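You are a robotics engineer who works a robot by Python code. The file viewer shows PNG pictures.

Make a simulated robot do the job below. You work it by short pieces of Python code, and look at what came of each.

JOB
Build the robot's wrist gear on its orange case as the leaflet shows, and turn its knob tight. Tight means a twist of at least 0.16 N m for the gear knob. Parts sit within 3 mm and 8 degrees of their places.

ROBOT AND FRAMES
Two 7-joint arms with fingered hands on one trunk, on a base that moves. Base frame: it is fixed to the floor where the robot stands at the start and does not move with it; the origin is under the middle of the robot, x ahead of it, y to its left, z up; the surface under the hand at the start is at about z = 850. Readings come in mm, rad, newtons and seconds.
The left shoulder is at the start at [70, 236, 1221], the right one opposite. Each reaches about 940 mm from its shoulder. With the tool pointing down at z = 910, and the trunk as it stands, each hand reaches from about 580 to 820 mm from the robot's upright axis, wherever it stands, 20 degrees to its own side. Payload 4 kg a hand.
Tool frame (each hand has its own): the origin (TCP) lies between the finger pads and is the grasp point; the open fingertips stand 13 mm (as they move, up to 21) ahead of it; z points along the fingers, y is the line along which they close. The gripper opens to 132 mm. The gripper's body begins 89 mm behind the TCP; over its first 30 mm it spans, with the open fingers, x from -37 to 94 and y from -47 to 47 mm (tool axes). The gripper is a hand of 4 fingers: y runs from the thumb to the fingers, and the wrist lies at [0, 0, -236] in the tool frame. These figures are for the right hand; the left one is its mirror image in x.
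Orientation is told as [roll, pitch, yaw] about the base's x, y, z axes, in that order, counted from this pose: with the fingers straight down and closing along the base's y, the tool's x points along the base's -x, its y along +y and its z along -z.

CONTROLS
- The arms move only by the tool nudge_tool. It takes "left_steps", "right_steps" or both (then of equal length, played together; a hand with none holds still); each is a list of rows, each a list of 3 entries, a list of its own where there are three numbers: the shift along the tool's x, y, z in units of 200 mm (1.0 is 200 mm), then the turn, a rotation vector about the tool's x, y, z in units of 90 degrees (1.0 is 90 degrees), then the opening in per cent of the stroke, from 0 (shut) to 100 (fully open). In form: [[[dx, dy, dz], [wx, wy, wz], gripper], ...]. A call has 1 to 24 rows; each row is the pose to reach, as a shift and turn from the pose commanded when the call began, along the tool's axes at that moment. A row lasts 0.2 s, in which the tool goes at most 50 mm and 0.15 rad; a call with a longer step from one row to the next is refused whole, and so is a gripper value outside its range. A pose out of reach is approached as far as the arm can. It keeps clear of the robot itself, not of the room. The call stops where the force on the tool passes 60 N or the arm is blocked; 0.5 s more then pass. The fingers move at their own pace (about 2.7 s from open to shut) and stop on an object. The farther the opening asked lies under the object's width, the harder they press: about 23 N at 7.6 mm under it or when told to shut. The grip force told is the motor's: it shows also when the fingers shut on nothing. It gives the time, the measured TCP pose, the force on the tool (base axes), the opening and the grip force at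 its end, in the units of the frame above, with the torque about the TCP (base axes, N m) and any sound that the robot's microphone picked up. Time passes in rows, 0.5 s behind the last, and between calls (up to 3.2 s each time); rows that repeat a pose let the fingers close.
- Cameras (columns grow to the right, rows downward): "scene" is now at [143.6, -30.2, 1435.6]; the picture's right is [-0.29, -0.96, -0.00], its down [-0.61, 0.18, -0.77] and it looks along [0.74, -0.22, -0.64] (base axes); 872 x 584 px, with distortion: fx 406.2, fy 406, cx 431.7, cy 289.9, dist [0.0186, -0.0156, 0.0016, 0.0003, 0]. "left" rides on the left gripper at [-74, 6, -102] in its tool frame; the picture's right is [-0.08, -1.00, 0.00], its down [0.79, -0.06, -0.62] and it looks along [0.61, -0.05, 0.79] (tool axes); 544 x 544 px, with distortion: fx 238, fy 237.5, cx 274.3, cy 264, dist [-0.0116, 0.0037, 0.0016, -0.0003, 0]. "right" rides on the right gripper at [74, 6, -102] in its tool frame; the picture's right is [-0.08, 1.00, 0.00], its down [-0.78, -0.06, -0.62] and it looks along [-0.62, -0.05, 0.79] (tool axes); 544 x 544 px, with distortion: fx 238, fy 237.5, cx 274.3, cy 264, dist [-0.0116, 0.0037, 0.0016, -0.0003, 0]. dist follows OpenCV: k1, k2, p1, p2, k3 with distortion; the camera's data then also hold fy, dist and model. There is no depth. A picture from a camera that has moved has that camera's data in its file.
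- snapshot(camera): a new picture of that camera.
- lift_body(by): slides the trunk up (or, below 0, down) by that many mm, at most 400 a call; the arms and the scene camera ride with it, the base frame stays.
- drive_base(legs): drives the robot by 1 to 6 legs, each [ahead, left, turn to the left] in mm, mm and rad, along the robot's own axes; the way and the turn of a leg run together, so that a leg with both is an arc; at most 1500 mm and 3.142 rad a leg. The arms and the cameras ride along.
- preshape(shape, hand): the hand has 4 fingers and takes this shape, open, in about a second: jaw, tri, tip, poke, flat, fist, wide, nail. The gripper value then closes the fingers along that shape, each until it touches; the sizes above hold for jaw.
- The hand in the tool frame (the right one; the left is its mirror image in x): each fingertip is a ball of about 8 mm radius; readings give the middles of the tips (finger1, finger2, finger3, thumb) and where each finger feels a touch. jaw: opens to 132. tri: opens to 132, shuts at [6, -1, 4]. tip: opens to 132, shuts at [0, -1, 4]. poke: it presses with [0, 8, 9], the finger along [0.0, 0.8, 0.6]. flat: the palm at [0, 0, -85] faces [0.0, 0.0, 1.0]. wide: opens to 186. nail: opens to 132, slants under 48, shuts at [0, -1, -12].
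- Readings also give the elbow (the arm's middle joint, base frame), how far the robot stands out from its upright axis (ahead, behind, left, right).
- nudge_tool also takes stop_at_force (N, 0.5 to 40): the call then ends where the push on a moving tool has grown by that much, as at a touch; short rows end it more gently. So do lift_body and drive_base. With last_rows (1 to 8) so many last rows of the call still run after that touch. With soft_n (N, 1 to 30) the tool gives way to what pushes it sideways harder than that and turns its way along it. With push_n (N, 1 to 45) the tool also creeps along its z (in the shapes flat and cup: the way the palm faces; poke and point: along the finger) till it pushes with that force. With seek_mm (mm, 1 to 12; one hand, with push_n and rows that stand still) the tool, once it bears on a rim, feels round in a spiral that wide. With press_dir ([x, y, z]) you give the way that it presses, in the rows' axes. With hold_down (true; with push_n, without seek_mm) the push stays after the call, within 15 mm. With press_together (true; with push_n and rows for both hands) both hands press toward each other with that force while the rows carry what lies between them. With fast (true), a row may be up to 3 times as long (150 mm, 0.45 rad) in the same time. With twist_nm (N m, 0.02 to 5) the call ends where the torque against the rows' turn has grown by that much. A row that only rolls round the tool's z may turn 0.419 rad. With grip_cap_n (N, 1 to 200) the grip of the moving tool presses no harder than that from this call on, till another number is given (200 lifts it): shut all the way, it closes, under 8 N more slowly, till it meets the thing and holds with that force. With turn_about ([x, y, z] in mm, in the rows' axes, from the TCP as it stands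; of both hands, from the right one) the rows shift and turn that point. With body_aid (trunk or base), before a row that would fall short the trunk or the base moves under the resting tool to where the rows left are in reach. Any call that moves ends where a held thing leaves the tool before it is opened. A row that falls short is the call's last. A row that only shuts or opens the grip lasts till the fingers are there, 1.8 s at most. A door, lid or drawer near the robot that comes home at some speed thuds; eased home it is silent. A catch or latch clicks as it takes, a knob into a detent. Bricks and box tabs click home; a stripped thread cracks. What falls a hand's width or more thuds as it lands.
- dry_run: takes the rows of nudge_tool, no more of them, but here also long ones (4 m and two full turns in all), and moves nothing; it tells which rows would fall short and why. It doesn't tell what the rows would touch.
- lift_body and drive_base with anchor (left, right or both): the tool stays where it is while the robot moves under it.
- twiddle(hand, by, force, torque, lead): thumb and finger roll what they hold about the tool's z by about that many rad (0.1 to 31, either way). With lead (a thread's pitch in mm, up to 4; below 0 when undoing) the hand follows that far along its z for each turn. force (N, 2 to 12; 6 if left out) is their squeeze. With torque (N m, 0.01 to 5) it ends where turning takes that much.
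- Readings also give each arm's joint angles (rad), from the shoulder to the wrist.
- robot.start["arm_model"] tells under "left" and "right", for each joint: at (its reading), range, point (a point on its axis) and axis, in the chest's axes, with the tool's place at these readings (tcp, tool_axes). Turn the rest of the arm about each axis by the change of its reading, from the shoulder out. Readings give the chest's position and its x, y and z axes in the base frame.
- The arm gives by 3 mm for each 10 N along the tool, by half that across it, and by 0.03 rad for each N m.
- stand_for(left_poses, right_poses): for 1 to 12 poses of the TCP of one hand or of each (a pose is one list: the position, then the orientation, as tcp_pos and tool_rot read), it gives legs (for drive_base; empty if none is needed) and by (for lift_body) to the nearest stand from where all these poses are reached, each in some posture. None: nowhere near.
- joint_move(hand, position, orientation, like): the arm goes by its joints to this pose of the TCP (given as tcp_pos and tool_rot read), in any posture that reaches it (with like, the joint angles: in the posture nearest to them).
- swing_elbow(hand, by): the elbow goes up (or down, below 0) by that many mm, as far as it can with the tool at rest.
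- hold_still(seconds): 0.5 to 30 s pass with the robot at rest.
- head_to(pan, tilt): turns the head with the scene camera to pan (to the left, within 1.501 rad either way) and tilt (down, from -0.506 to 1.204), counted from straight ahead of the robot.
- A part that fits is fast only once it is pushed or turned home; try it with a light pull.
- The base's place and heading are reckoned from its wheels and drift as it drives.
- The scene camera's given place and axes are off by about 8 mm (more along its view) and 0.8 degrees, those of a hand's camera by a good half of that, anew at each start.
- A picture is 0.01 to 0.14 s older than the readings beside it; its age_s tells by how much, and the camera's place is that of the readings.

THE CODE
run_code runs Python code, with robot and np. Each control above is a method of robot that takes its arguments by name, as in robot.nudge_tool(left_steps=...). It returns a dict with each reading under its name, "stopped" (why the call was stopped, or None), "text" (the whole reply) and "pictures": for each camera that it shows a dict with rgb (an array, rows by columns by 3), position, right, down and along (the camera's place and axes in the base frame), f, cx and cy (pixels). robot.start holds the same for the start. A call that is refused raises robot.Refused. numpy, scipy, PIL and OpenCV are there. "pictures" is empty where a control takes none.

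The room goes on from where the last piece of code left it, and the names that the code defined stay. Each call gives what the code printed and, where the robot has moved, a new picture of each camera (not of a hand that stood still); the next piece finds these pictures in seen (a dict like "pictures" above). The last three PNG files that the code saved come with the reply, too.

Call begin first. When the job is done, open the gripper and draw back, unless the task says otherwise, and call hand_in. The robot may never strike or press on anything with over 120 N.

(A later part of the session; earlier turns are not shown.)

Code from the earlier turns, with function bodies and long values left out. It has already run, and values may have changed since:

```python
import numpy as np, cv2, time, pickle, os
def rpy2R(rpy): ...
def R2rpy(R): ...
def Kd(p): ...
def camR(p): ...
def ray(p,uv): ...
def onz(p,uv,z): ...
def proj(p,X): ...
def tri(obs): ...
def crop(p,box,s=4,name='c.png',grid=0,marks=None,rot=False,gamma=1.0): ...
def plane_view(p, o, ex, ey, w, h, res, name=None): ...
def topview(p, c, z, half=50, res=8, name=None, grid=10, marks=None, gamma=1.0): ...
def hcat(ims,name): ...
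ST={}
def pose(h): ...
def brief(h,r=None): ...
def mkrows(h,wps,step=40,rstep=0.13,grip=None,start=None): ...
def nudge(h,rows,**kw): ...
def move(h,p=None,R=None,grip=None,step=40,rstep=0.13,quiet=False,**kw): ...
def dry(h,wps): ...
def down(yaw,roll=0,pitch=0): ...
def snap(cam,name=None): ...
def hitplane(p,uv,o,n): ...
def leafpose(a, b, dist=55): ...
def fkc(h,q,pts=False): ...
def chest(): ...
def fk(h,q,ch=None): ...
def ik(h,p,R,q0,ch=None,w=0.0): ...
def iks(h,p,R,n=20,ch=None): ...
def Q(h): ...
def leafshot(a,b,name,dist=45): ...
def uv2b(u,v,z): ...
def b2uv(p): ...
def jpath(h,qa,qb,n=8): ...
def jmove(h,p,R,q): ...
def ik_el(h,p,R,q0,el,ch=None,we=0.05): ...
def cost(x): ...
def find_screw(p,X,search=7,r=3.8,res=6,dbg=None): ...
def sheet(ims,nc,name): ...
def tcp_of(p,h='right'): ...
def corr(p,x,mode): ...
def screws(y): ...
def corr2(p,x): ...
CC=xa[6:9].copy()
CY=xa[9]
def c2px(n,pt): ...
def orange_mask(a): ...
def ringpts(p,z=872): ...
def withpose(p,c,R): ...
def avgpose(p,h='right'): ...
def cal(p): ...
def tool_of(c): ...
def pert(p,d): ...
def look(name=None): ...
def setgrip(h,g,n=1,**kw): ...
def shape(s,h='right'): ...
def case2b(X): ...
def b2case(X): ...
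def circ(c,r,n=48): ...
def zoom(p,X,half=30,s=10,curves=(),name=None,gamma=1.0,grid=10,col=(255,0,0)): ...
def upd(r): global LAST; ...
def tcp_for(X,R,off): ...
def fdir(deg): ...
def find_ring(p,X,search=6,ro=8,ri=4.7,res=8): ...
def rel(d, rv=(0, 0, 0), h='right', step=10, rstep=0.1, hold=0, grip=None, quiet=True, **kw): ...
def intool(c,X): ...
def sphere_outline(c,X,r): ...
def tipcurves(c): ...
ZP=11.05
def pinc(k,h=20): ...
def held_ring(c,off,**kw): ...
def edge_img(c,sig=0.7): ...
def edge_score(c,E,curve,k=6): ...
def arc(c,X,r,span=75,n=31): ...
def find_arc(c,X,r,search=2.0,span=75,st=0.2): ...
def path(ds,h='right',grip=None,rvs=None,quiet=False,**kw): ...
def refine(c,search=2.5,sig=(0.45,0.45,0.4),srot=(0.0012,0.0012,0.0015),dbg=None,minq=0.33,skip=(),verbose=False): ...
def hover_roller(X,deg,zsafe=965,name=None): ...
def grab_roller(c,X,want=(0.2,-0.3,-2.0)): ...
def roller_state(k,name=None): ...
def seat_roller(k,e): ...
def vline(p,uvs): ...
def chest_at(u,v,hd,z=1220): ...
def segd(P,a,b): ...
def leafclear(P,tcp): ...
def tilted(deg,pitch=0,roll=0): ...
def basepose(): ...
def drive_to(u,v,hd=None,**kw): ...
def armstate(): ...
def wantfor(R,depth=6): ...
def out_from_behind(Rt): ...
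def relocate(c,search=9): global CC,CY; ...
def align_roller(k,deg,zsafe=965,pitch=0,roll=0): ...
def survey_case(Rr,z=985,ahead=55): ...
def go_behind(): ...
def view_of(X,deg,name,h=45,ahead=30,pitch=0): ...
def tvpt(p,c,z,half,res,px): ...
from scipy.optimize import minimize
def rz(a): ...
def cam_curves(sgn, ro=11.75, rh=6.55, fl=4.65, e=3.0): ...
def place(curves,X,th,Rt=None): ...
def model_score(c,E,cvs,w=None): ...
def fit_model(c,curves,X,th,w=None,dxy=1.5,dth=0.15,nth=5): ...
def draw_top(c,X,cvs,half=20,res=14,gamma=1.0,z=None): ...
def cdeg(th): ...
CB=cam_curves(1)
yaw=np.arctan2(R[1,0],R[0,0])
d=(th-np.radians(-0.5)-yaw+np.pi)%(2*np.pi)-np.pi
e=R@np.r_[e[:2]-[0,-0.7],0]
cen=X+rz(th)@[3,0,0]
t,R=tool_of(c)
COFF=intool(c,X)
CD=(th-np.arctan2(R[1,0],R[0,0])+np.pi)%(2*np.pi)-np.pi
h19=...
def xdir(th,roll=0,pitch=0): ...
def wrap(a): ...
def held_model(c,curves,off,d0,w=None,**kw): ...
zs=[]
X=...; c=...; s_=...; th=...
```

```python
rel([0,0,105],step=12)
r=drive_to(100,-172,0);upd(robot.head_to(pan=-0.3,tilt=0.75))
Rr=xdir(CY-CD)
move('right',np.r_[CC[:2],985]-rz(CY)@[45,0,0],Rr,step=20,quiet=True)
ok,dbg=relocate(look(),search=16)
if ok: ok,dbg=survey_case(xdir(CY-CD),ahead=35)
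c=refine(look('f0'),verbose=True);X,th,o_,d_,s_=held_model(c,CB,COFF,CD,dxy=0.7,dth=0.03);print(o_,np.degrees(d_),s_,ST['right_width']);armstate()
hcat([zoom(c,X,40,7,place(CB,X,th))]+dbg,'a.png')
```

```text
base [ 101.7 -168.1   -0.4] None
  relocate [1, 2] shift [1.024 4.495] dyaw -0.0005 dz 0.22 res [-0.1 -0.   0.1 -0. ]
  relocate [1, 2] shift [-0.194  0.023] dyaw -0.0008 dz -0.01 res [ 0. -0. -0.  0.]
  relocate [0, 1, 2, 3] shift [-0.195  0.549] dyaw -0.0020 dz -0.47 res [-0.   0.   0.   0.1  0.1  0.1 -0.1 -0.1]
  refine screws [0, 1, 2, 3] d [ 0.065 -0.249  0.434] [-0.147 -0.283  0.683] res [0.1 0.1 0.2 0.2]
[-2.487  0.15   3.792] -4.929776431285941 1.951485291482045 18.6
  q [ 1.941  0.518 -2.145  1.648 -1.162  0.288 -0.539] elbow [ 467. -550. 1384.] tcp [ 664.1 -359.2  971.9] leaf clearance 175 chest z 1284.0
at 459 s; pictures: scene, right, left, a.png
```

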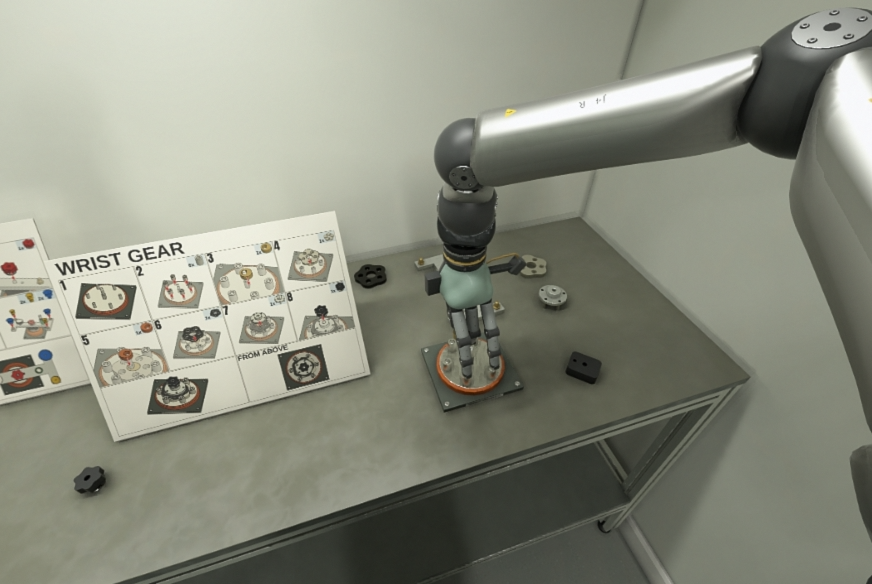

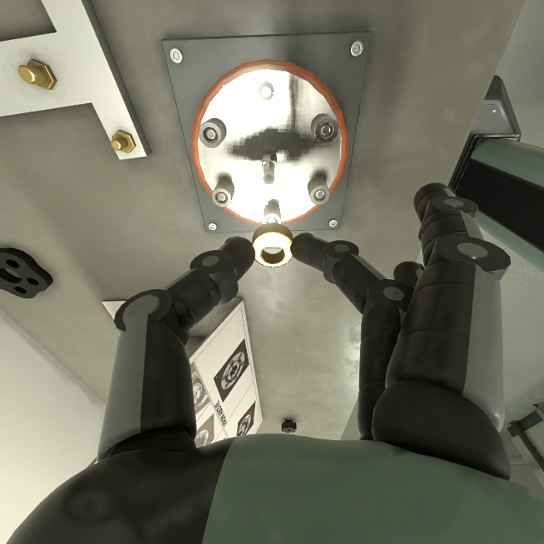

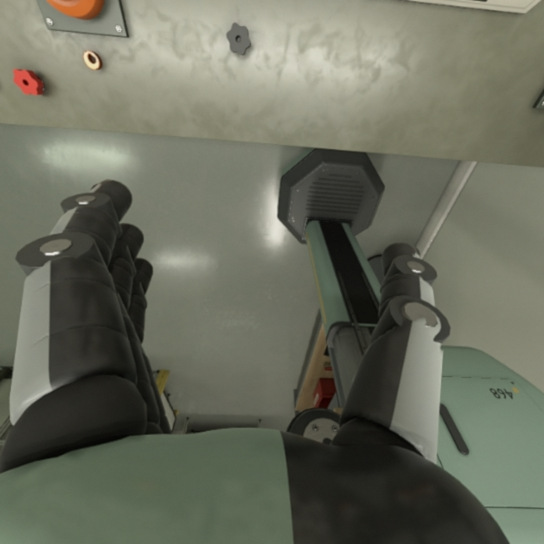

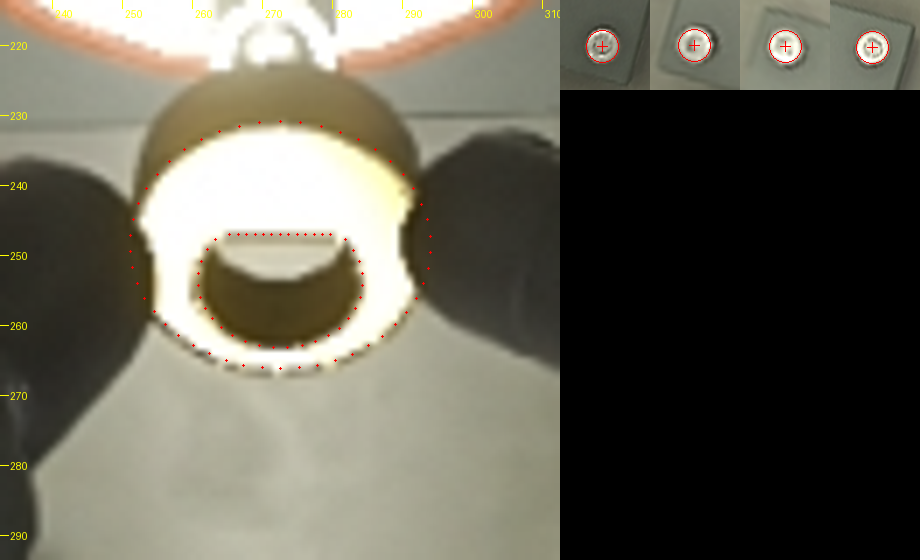

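```python
h20=r'''
def shaft(h): return case2b([0,0,ZP+h])
def part_state(curves,off,d0,H,name=None,w=None,half=42,s=7,extra=(),gamma=1.0,dxy=0.8,dth=0.03):
    c=refine(look(name));X,th,o_,d_,s_=held_model(c,curves,off,d0,w=w,dxy=dxy,dth=dth)
    Xc=b2case(X);t,R=tool_of(c);yaw=np.arctan2(R[1,0],R[0,0])
    print('  scr',c['nscr'],'in tool',o_,'%.1f deg q %.2f'%(np.degrees(d_),s_),'| case xy',Xc[:2],'bottom h %.1f'%(Xc[2]-ZP-H),'ang %.1f (tool+d0 %.1f)'%(cdeg(th),cdeg(yaw+d0)),'F',ST['right_contact_force'],'w',ST['right_width'])
    return c,X,th,zoom(c,X,half,s,place(curves,X,th)+list(extra),gamma=gamma)
'''
open('h20.py','w').write(h20);exec(h20)
CD=np.radians(-4);COFF=np.array([-2.55,0.1,3.8]);Rr=xdir(CY-CD)
move('right',tcp_for(shaft(50+10+5),Rr,COFF),Rr,step=12,quiet=True)
c,X,th,z1=part_state(CB,COFF,CD,10,extra=[circ(shaft(50),4)])
e=shaft(65)-X
r=path([[e[0],e[1],-z] for z in np.arange(1,33,2.0)],stop_at_force=3)
c,X,th,z2=part_state(CB,COFF,CD,10,extra=[circ(shaft(50),4)]);hcat([z1,z2],'a.png')
```

```text
scr 2 in tool [-2.595 -0.05   3.8  ] -11.4 deg q 1.79 | case xy [ 0.883 -0.542] bottom h 54.8 ang -7.3 (tool+d0 0.1) F [0.4, -0.3, -1.0] w 19.1
   >> stopped in row 5 (right hand): the force on the tool changed by as much as was asked; the commanded pose now lies on the row's line, as far along as the tool got
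right pos [534.7, -555.8, 937.3] rot [0.002, 0.002, 1.371] F [0.1, 0.7, -0.1] M [0.01, -0.02, -0.02] w 19.1 gf 8.2 stopped: stopped in row 5 (right hand): the force on the tool changed by as much as was asked; the commanded pose now lies on the row's line, as far along as the tool got
  scr 2 in tool [-2.653 -0.026  3.8  ] -16.5 deg q 1.72 | case xy [-0.286  1.099] bottom h 49.8 ang -12.5 (tool+d0 0.1) F [0.1, 0.7, -0.1] w 19.1
at 462 s; pictures: scene, right, a.png
```

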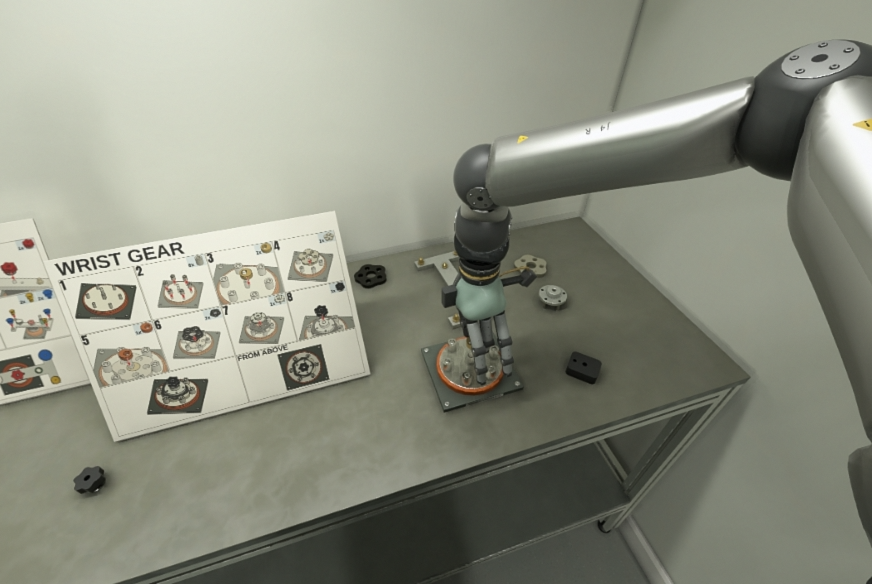

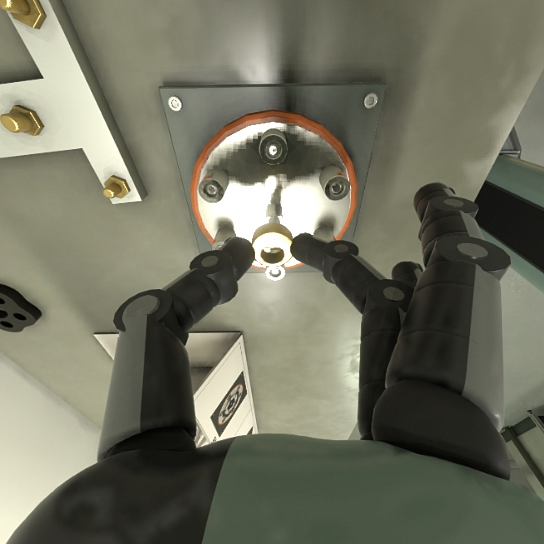

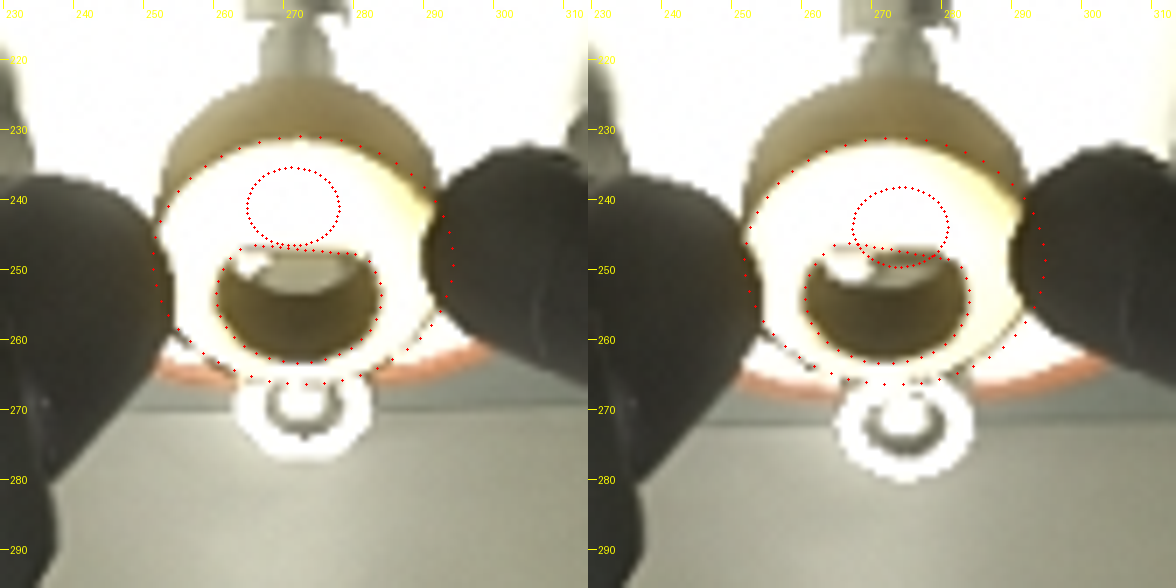

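```python
def part_xy(curves,off,d0,H,**kw):
    # position only, angle kept from the grasp
    c=refine(look());t,R=tool_of(c);yaw=np.arctan2(R[1,0],R[0,0]);X0=t+R@np.array(off);th=yaw+d0
    E=edge_img(c,0.7)
    o=minimize(lambda x:-model_score(c,E,place(curves,X0+[x[0],x[1],0],th)),[0,0],method='Nelder-Mead',options=dict(xatol=0.01,fatol=1e-4,initial_simplex=[[0,0],[.4,0],[0,.4]]))
    X=X0+[o.x[0],o.x[1],0];Xc=b2case(X)
    print('  scr',c['nscr'],'in tool',intool(c,X),'q %.2f'%-o.fun,'| case xy',Xc[:2],'bottom h %.1f'%(Xc[2]-ZP-H),'ang %.1f'%cdeg(th),'F',ST['right_contact_force'],'w',ST['right_width'])
    return c,X,th,zoom(c,X,kw.get('half',42),kw.get('s',7),place(curves,X,th)+list(kw.get('extra',())),gamma=kw.get('gamma',1.0))
e=case2b([1.0,0,ZP+62])-X;rel(e)
c,X,th,z1=part_xy(CB,COFF,CD,10,extra=[circ(shaft(50),4)])
e=(case2b([1.0,0,ZP+62])-X)*0.7
r=path([[e[0],e[1],-z] for z in np.arange(1,29,1.5)],stop_at_force=3)
c,X,th,z2=part_xy(CB,COFF,CD,10,extra=[circ(shaft(50),4)]);hcat([z1,z2],'a.png')
```

```text
scr 2 in tool [-2.616  0.224  3.8  ] q 1.74 | case xy [ 0.754 -0.964] bottom h 51.7 ang 0.0 F [-1.0, 0.3, -0.6] w 19.1
right pos [532.9, -557.0, 911.1] rot [0.002, 0.002, 1.371] F [0.0, -0.2, -0.8] M [-0.01, -0.01, -0.01] w 19.1 gf 8.0 stopped: None
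  scr 1 in tool [-3.227 -0.069  3.799] q 1.49 | case xy [0.383 0.016] bottom h 24.2 ang 0.2 F [0.0, -0.2, -0.8] w 19.1
at 467 s; pictures: scene, right, a.png
```

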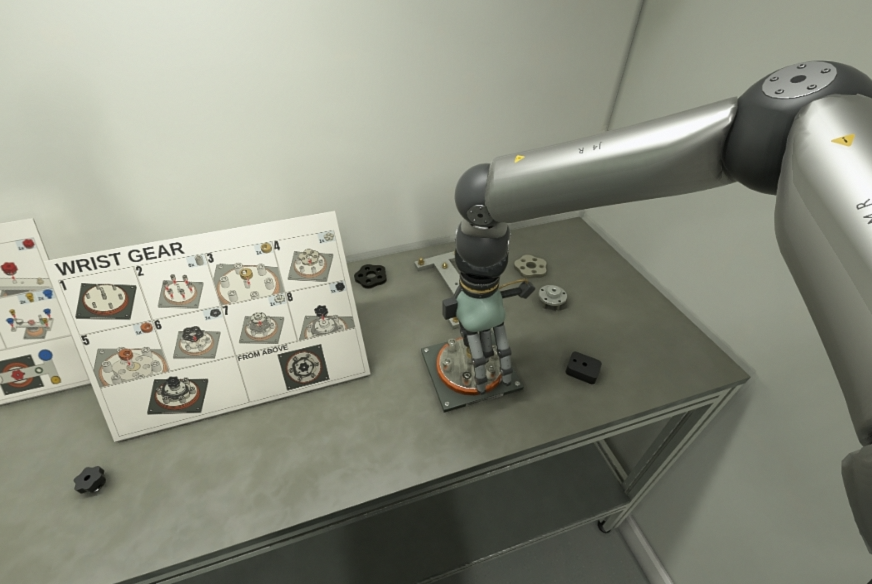

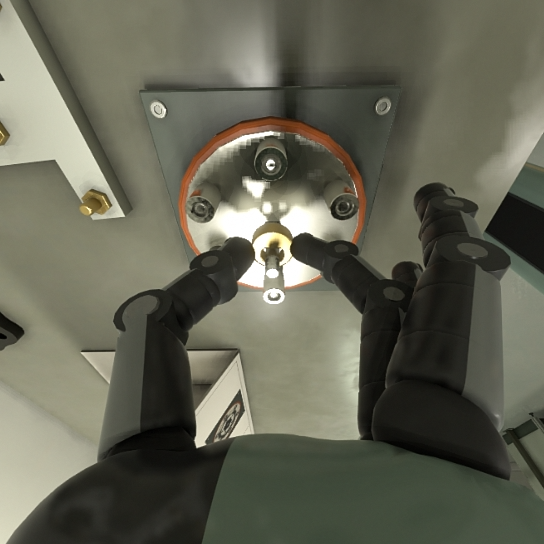

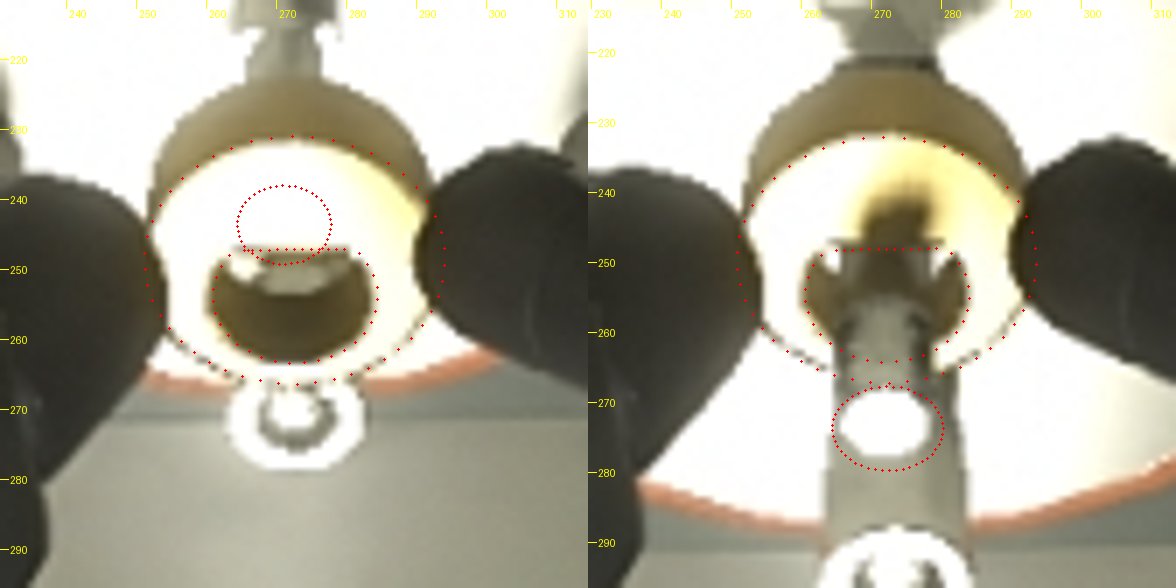

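```python
e=(shaft(30)-X)*0.6
r=path([[e[0],e[1],-z] for z in np.arange(1,15,1.0)],stop_at_force=3)
c,X,th,z2=part_xy(CB,COFF,CD,10,extra=[circ(shaft(50),4)]);z2.save('a.png')
```

```text
right pos [531.8, -556.7, 896.7] rot [0.002, 0.004, 1.371] F [-1.1, -0.3, 0.1] M [-0.02, 0.04, -0.01] w 19.1 gf 8.8 stopped: None
  scr 1 in tool [-2.718  0.516  3.801] q 1.23 | case xy [ 0.774 -0.823] bottom h 10.3 ang 0.1 F [-1.1, -0.3, 0.1] w 19.1
at 470 s; pictures: scene, right, a.png
```

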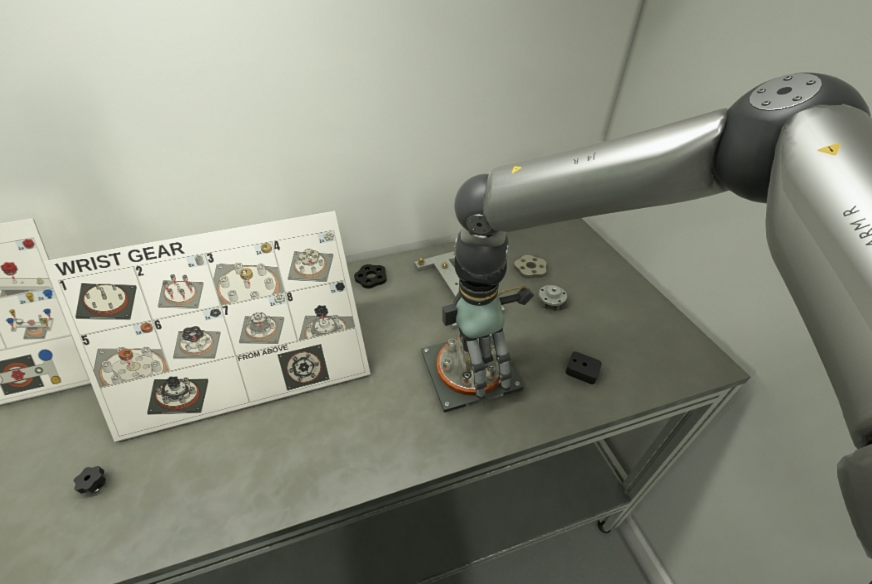

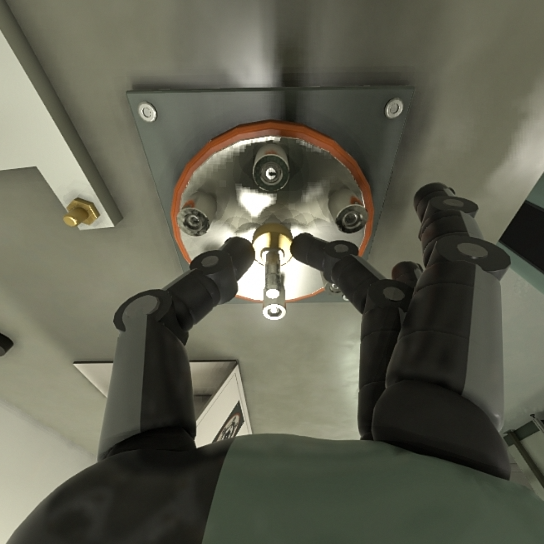

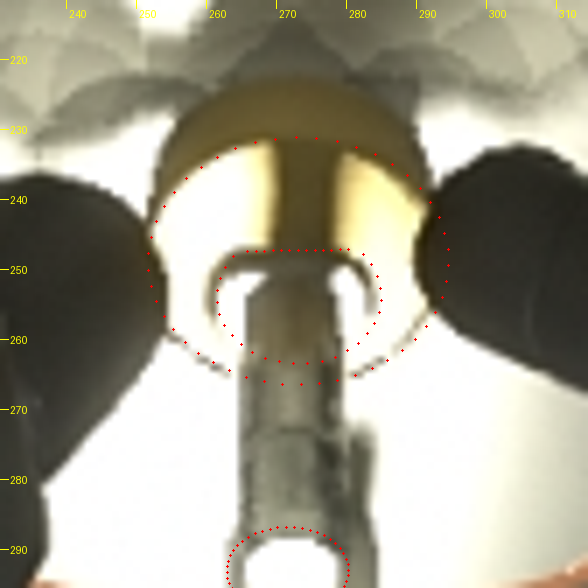

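```python
VERB=True
r=path([[0,0,-z] for z in np.arange(1,14,1.0)],stop_at_force=3.5);VERB=False
c,X,th,z2=part_xy(CB,COFF,CD,10,extra=[circ(shaft(50),4)]);z2.save('a.png');print(ST['right_fingertips'])
```

```text
>> right_touch: [-, [-0.2, 11.4, 4.4], -, [1.0, -12.3, 4.7]]
   >> stopped in row 11 (right hand): the force on the tool changed by as much as was asked; the commanded pose now lies on the row's line, as far along as the tool got
right pos [533.9, -556.4, 888.4] rot [0.002, 0.004, 1.371] F [-1.6, -0.8, 0.5] M [0.02, -0.03, 0.0] w 19.2 gf 8.2 stopped: stopped in row 11 (right hand): the force on the tool changed by as much as was asked; the commanded pose now lies on the row's line, as far along as the tool got
  scr 1 in tool [-2.655 -0.837  3.796] q 1.23 | case xy [0.41  0.524] bottom h 1.7 ang 0.1 F [-1.6, -0.8, 0.5] w 19.2
[[23.4, 78.2, 3.7], [0.0, 17.0, 5.1], [-23.2, 76.9, 4.5], [0.3, -19.2, 3.9]]
at 473 s; pictures: scene, right, a.png
```

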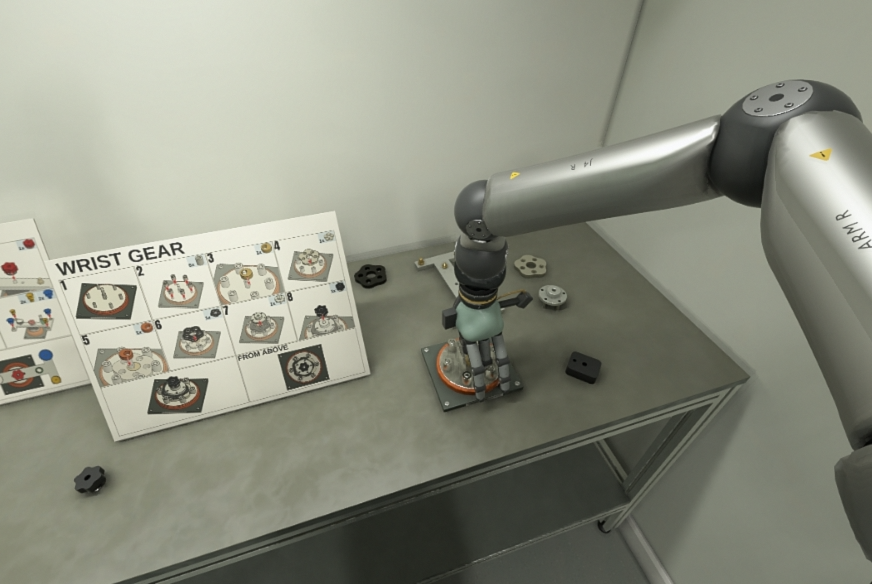

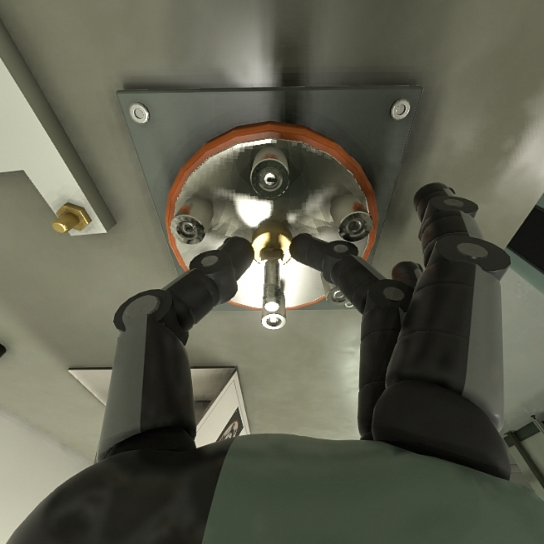

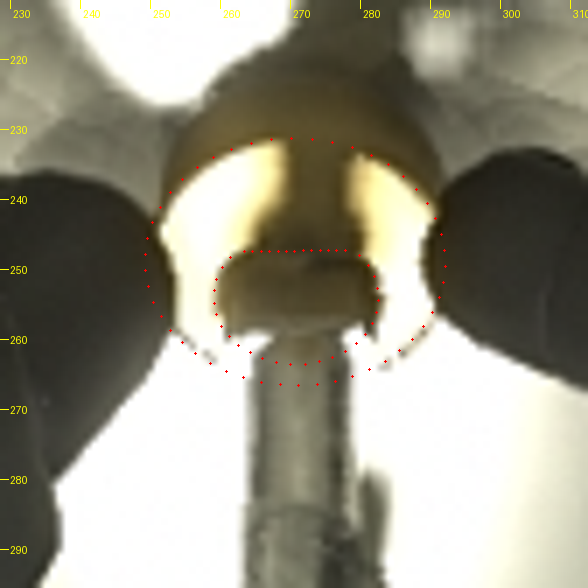

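```python
setgrip('right',23);rel([0,0,20],step=4,stop_at_force=4);rel([0,0,45],step=15)
setgrip('right',70)
move('right',case2b([0,-10,0])*[1,1,0]+[0,0,945],tilted(180,22),step=15,quiet=True);c=refine(look('f1'),verbose=True)
ims=[]
for h in(10,):
    X=shaft(h);ims.append(zoom(c,X,40,9,place(CB,X,CY)+[arc(c,case2b([3,0,ZP]),11.75),circ(shaft(20),6)]))
ims.append(zoom(c,X,40,9))
X,th,s_=fit_model(c,CB,shaft(10),CY,dxy=0.7,dth=0.02);print(b2case(X),cdeg(th),s_)
hcat(ims,'a.png')
```

```text
refine screws [0, 1, 2, 3] d [ 0.134  0.562 -0.144] [ 0.665 -0.767  0.19 ] res [0.2 0.1 0.1 0.2]
[-0.097  0.697 21.05 ] -6.338557767195226 1.0829632029833571
at 481 s; pictures: scene, right, a.png
```

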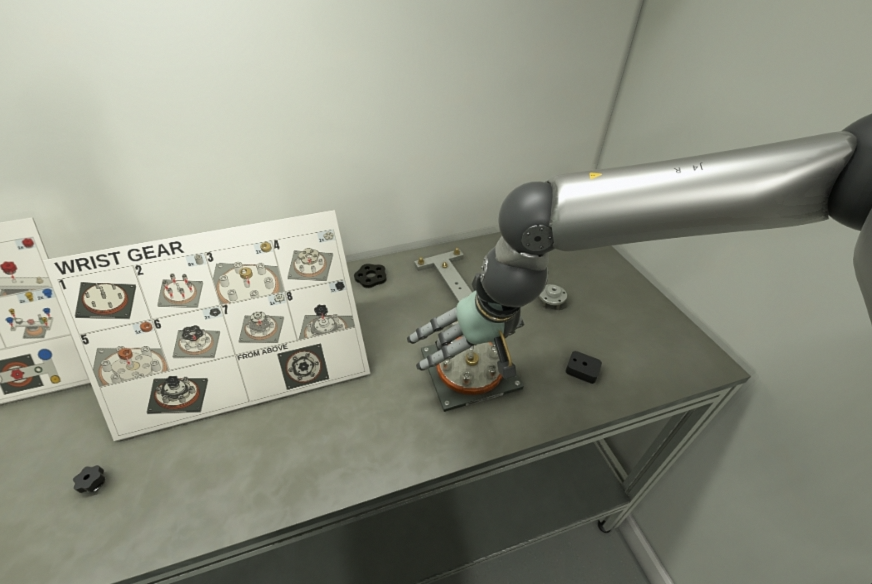

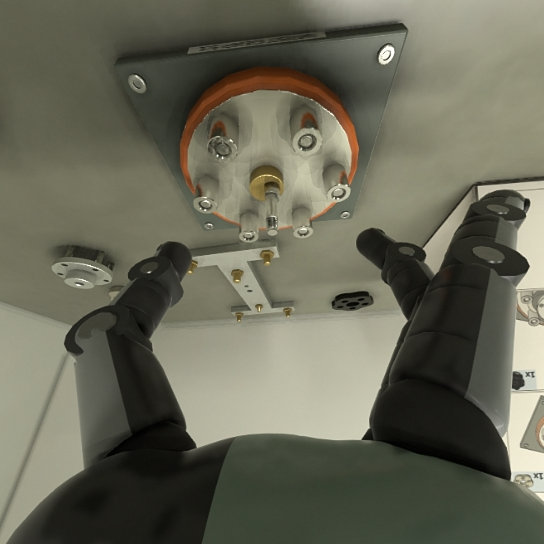

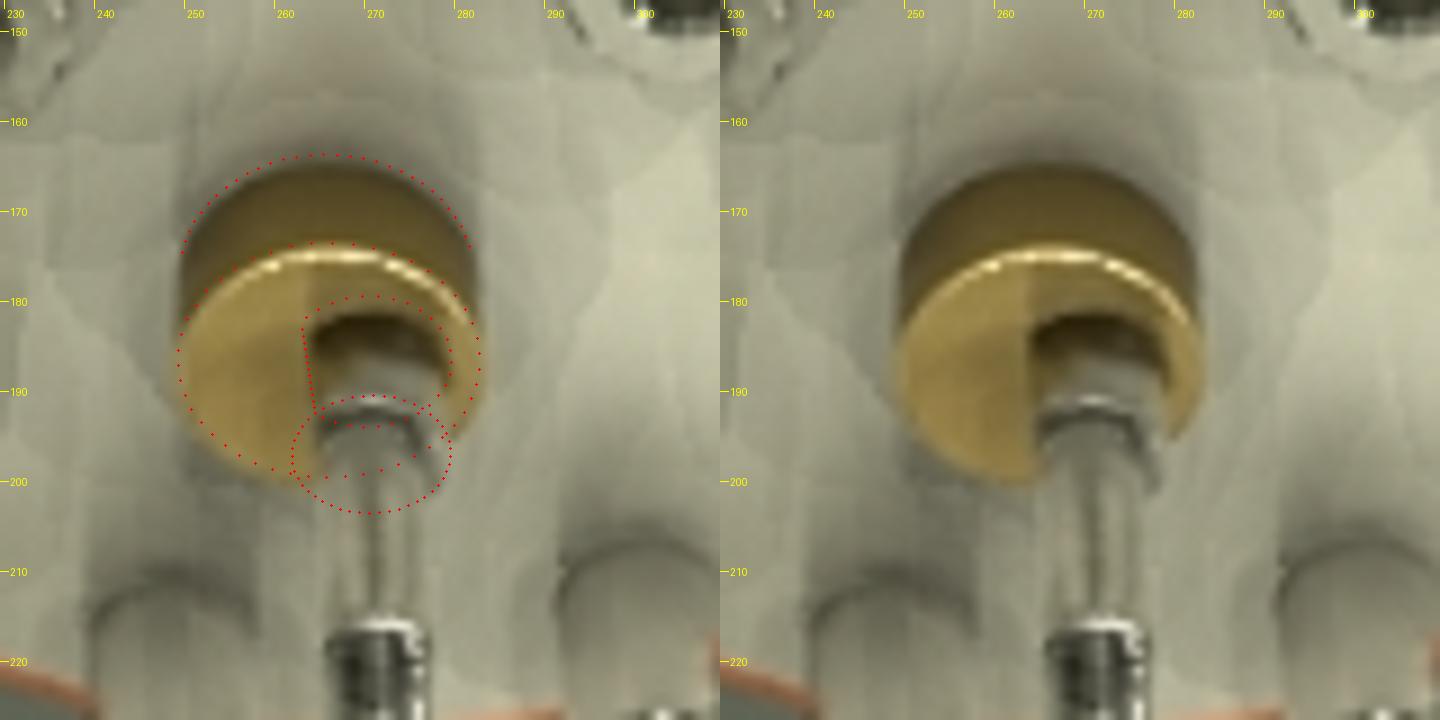

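```python
ZP=11.7
move('right',uv2b(690,-470,995),fdir(195),step=25,quiet=True)
r=drive_to(160,-260,14);upd(robot.head_to(pan=-0.65,tilt=0.7));armstate()
W=[(uv2b(830,-600,960),fdir(200)),(uv2b(886,-634,865),fdir(200))]
print(dry('right',W)['text'].split('\n')[0])
move('right',*W[0],step=25,quiet=True);armstate()
c=look('g0')
```

```text
base [ 156.9 -258.4   13.9] None
  q [ 1.932  0.695 -2.093  1.491 -1.304  0.291  0.487] elbow [ 592. -598. 1369.] tcp [ 805.9 -410.4  994.8] leaf clearance 195 chest z 1281.4
every row is in reach
  q [ 1.918  0.937 -2.217  1.269 -1.281  0.295  0.19 ] elbow [ 558. -673. 1340.] tcp [ 830.9 -600.3  961.3] leaf clearance 383 chest z 1281.0
at 488 s; pictures: scene, right, left
```

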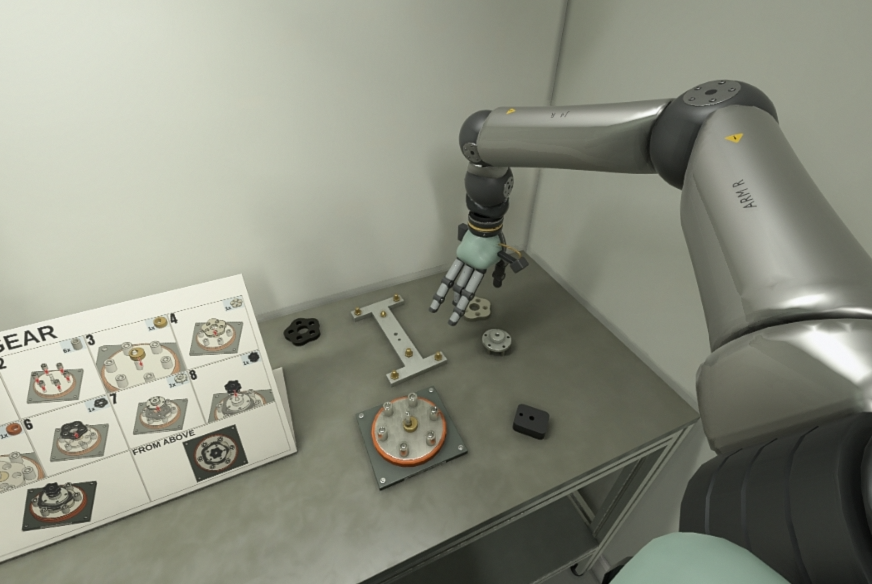

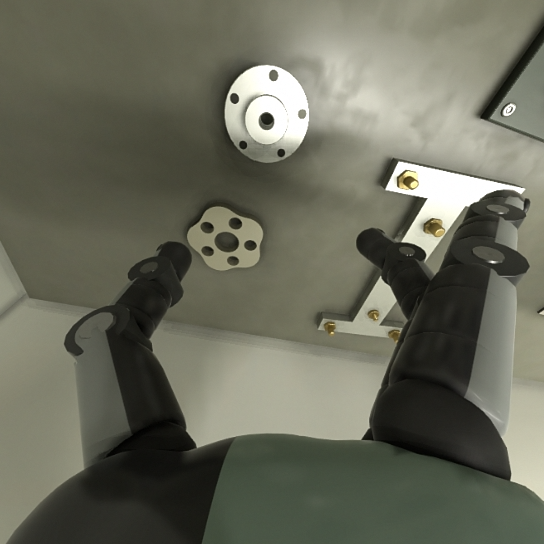

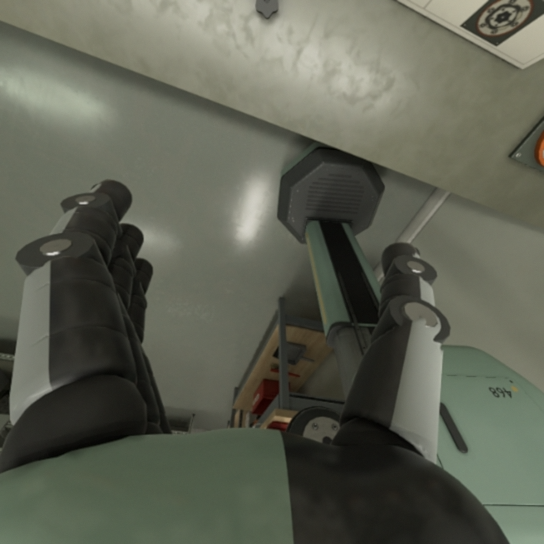

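```python
h21=r'''
def cyc(n=100,Rp=45.24,e=3.0,rr=8.9):
    t=np.linspace(0,2*np.pi,n+1)[:-1];P=np.c_[Rp*np.cos(t)-e*np.cos(6*t),Rp*np.sin(t)-e*np.sin(6*t)]
    T=np.c_[-Rp*np.sin(t)+6*e*np.sin(6*t),Rp*np.cos(t)-6*e*np.cos(6*t)];T/=np.linalg.norm(T,axis=1)[:,None]
    Pn=P+rr*np.c_[-T[:,1],T[:,0]];return np.c_[Pn,0*t]
def disc_curves(black=False,rr=8.9,rc=12.15,rh=6.25,Rh=24.0):
    # local +x: a valley
    cv=[cyc(rr=rr),circ([0,0,0],rc,30)[:-1]]
    for k in range(5):
        a=np.radians(72*k+(36 if black else 0));cv.append(circ([Rh*np.cos(a),Rh*np.sin(a),0],rh,16)[:-1])
    return cv
'''
open('h21.py','w').write(h21);exec(h21)
CR=onz(c,(226,241),861);DC=disc_curves();h1=onz(c,(235,222),861)-CR;CT=np.arctan2(h1[1],h1[0])
CR,CT,s_=fit_model(c,DC,CR,CT,dxy=1.5,dth=0.06);print(b2uv(CR),cdeg(CT),s_)
FL=onz(c,(266,120),890)
angs=[(cdeg(CT)+72*k)%360 for k in range(5)];print(angs)
deg=min(angs,key=lambda a:abs(a-205));CT=CY+np.radians(deg)
setgrip('right',75)
g1=view_of(CR,deg,'g1',h=45,ahead=12);g2=view_of(CR,deg+60,'g2',h=60,ahead=0)
res=[fit_model(x,DC,CR,CT,dxy=1,dth=0.03) for x in(g1,g2)]
for X,th,s_ in res: print(X,cdeg(th),s_)
hcat([draw_top(x,r_[0],place(DC,r_[0],r_[1]),half=45,res=9) for x,r_ in zip((g1,g2),res)],'a.png');armstate()
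```

```text
[ 897.76  -630.312  861.   ] -101.52938715181125 1.8559706794902637
[np.float64(258.47061284818875), np.float64(330.47061284818875), np.float64(42.47061284818875), np.float64(114.47061284818875), np.float64(186.47061284818875)]
[ 687.531 -853.779  861.   ] -173.67516892181231 1.9053242628542848
[ 686.814 -854.65   861.   ] -173.76741840945738 2.1785186902003275
  q [ 1.717  0.67  -2.36   0.695 -1.171  0.597 -0.827] elbow [ 607. -593. 1298.] tcp [ 896.7 -630.8  921.9] leaf clearance 387 chest z 1278.0
at 494 s; pictures: scene, right, a.png
```

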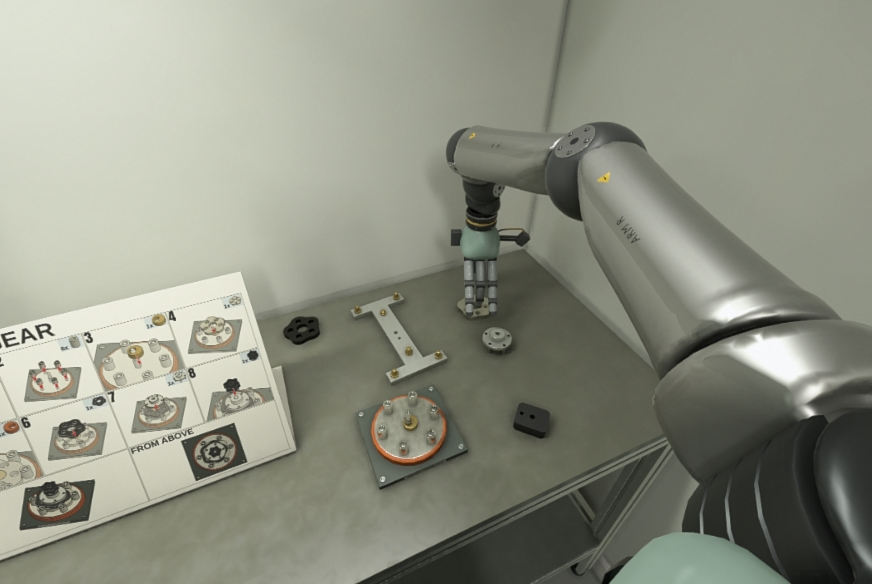

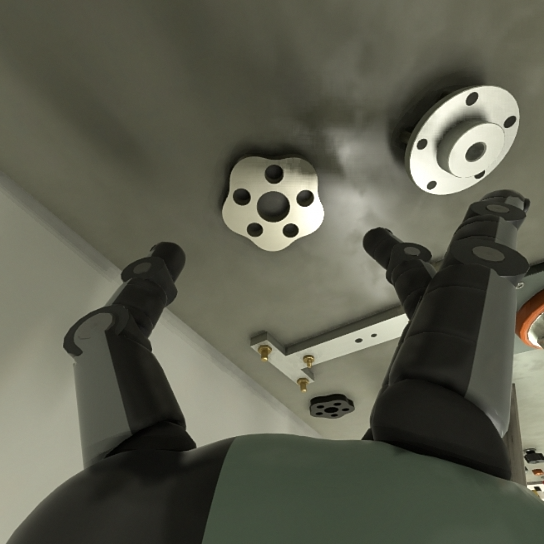

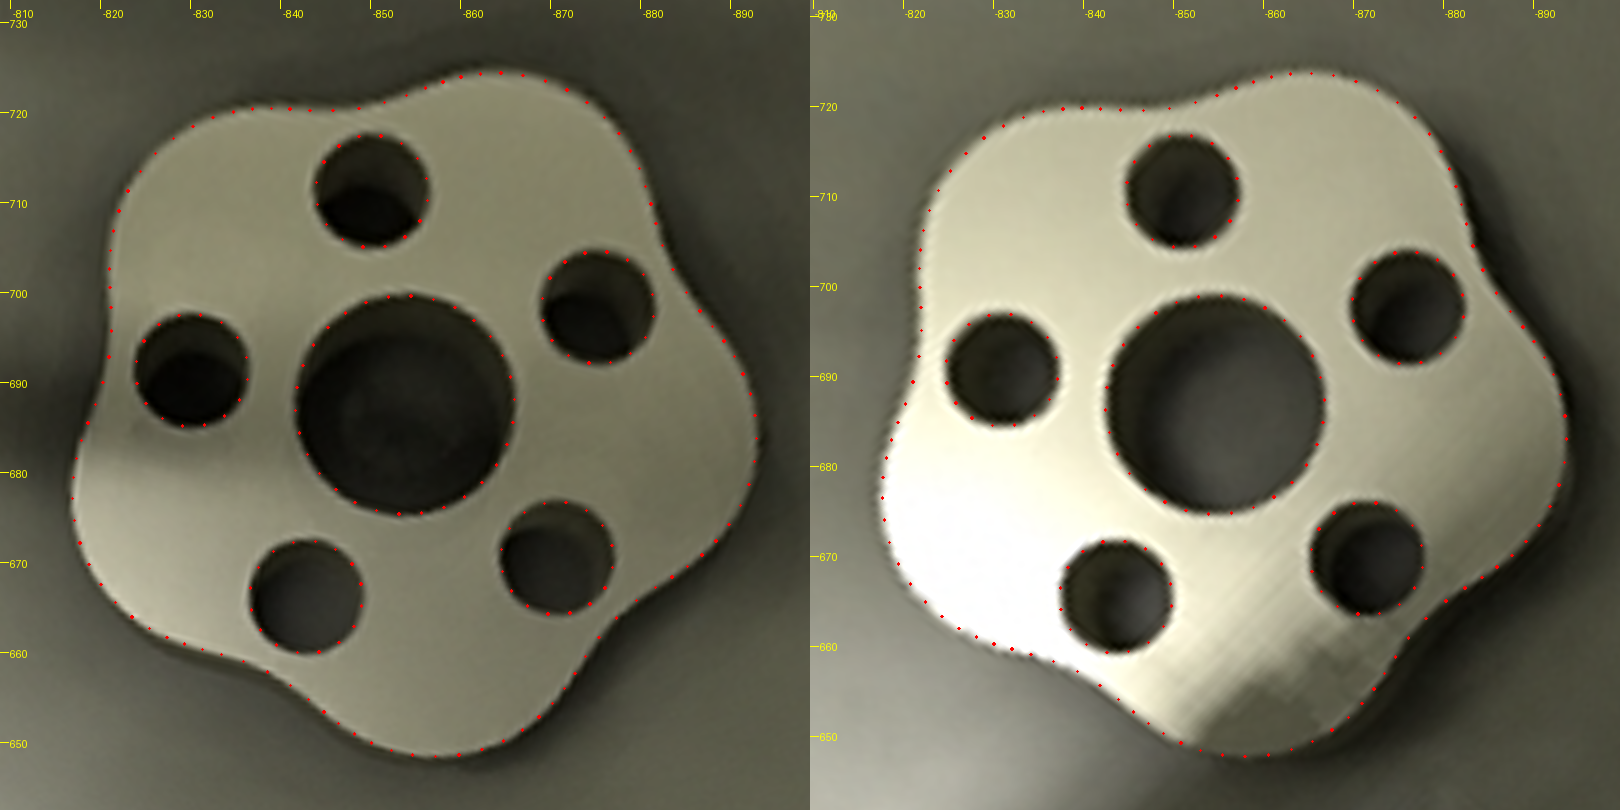

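```python
h22=r'''
def ydir(th,roll=0,pitch=0): return down(th-np.pi/2,np.radians(roll),-np.radians(pitch))
def lower_on_disc(curves,X,th,skew,want=(0,1.8)):
    Rr=ydir(th+np.radians(skew));want=np.array([want[0],want[1],0])
    move('right',tcp_for(X+[0,0,28],Rr,want),Rr,step=15,quiet=True,grip=66)
    c=look();X,th,s=fit_model(c,curves,X,th,dxy=1,dth=0.02);t,R=tool_of(c);print('  ',X,cdeg(th),'q %.2f'%s,intool(c,X))
    r=rel(np.r_[(X-R@want)[:2],870]-t,step=6,stop_at_force=4)
    c=look();X,th,s=fit_model(c,curves,X,th,dxy=1,dth=0.02);t,R=tool_of(c);e=R@np.r_[(intool(c,X)-want)[:2],0]*0.8
    path([[e[0],e[1],-z] for z in np.arange(0.7,10,0.7)],stop_at_force=2)
    c=look();X,th,s=fit_model(c,curves,X,th,dxy=1,dth=0.02);t,R=tool_of(c)
    print('  in tool',intool(c,X),'skew %.1f'%np.degrees(wrap(np.arctan2(R[1,1],R[0,1])-th)),'q %.2f'%s,ST['right_fingertips'])
    return c,X,th
'''
open('h22.py','w').write(h22);exec(h22)
DC=disc_curves(rr=8.75);CR=(res[0][0]+res[1][0])/2;CT=res[0][1]
move('right',np.r_[CR[:2],920],ydir(CT-0.07),quiet=True)
c,CR,CT=lower_on_disc(DC,CR,CT,-4);zoom(c,CR,110,4,place(DC,CR,CT)+tipcurves(c),'a.png');armstate()
```

```text
[ 688.039 -855.198  861.   ] -173.77482794429824 q 1.91 [-0.987  2.111 28.013]
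   >> stopped in row 11 (right hand): the force on the tool changed by as much as was asked; the commanded pose now lies on the row's line, as far along as the tool got
right pos [687.1, -856.3, 862.0] rot [0.004, -0.002, -0.233] F [0.0, -0.3, 1.6] M [0.04, -0.03, -0.04] w 87.6 gf 0.1 stopped: stopped in row 11 (right hand): the force on the tool changed by as much as was asked; the commanded pose now lies on the row's line, as far along as the tool got
  in tool [0.807 2.07  1.845] skew -4.1 q 1.76 [[23.0, 102.9, -12.8], [0.3, 50.5, 5.7], [-22.8, 102.2, -10.8], [-0.6, -54.4, 4.3]]
  q [ 1.485  0.593 -2.145  0.405 -1.216  0.536  0.127] elbow [ 615. -565. 1236.] tcp [ 897.6 -632.2  862. ] leaf clearance 378 chest z 1280.6
at 501 s; pictures: scene, right, a.png
```

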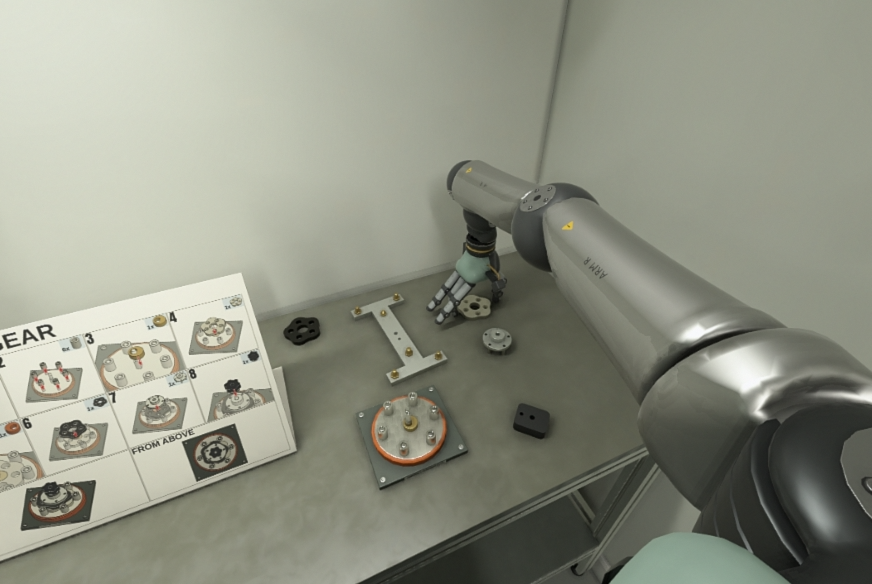

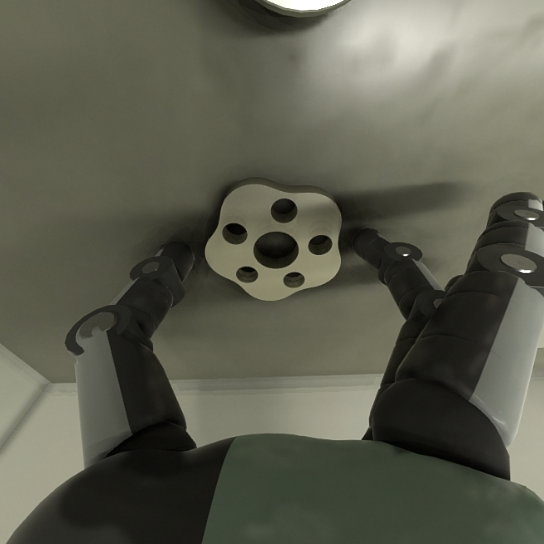

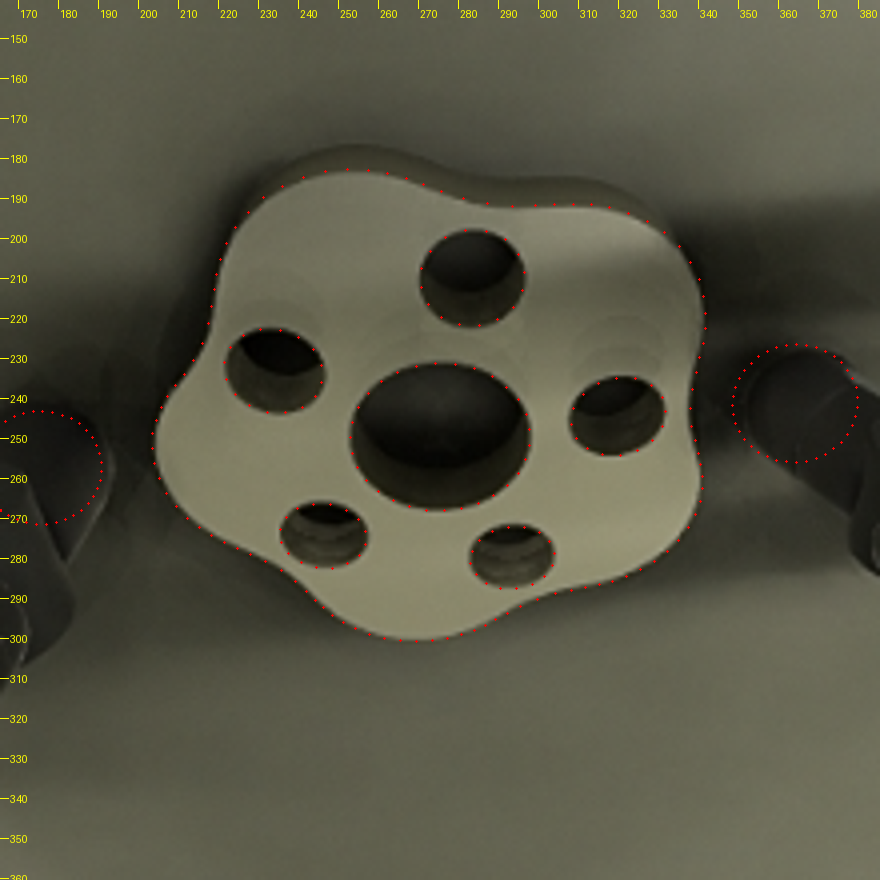

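```python
VERB=True
setgrip('right',0,1,grip_cap_n=10);brief('right');VERB=False
c=look();X,th,s_=fit_model(c,DC,CR,CT,dxy=1,dth=0.02);t,R=tool_of(c);DOFF=intool(c,X);DD=wrap(th-np.arctan2(R[1,0],R[0,0]));print(DOFF,np.degrees(DD),s_,ST['right_fingertips'])
rel([0,0,8],step=2)
upd(robot.hold_still(seconds=3));print(ST['right_mean force'],ST['right_width'],ST['right_fingertips'])
c=look('g3');X,th,o_,d_,s_=held_model(c,DC,DOFF,DD,dxy=0.7,dth=0.02);print(o_,np.degrees(d_),s_)
zoom(c,X,110,4,place(DC,X,th),'a.png')
```

```text
>> right_touch: [-, [0.0, 47.3, 14.2], -, -]
right pos [687.1, -856.1, 862.1] rot [0.003, 0.0, -0.233] F [-0.5, 1.2, 1.0] M [0.04, 0.01, 0.02] w 80.2 gf 0.1 stopped: None
[0.641 1.945 1.936] -85.96436160773186 1.7467265042785245 [[23.0, 102.9, -12.8], [0.8, 45.3, 5.6], [-22.1, 100.3, -10.8], [-0.6, -50.1, 3.9]]
[0.83, 0.28, 0.38] 52.7 [[23.2, 79.5, 2.9], [0.3, 30.3, 5.0], [-23.0, 78.5, 4.2], [0.1, -38.7, 3.4]]
[2.902 2.656 1.936] -75.13504174189879 0.4903859656196097
at 506 s; pictures: scene, right, a.png
```

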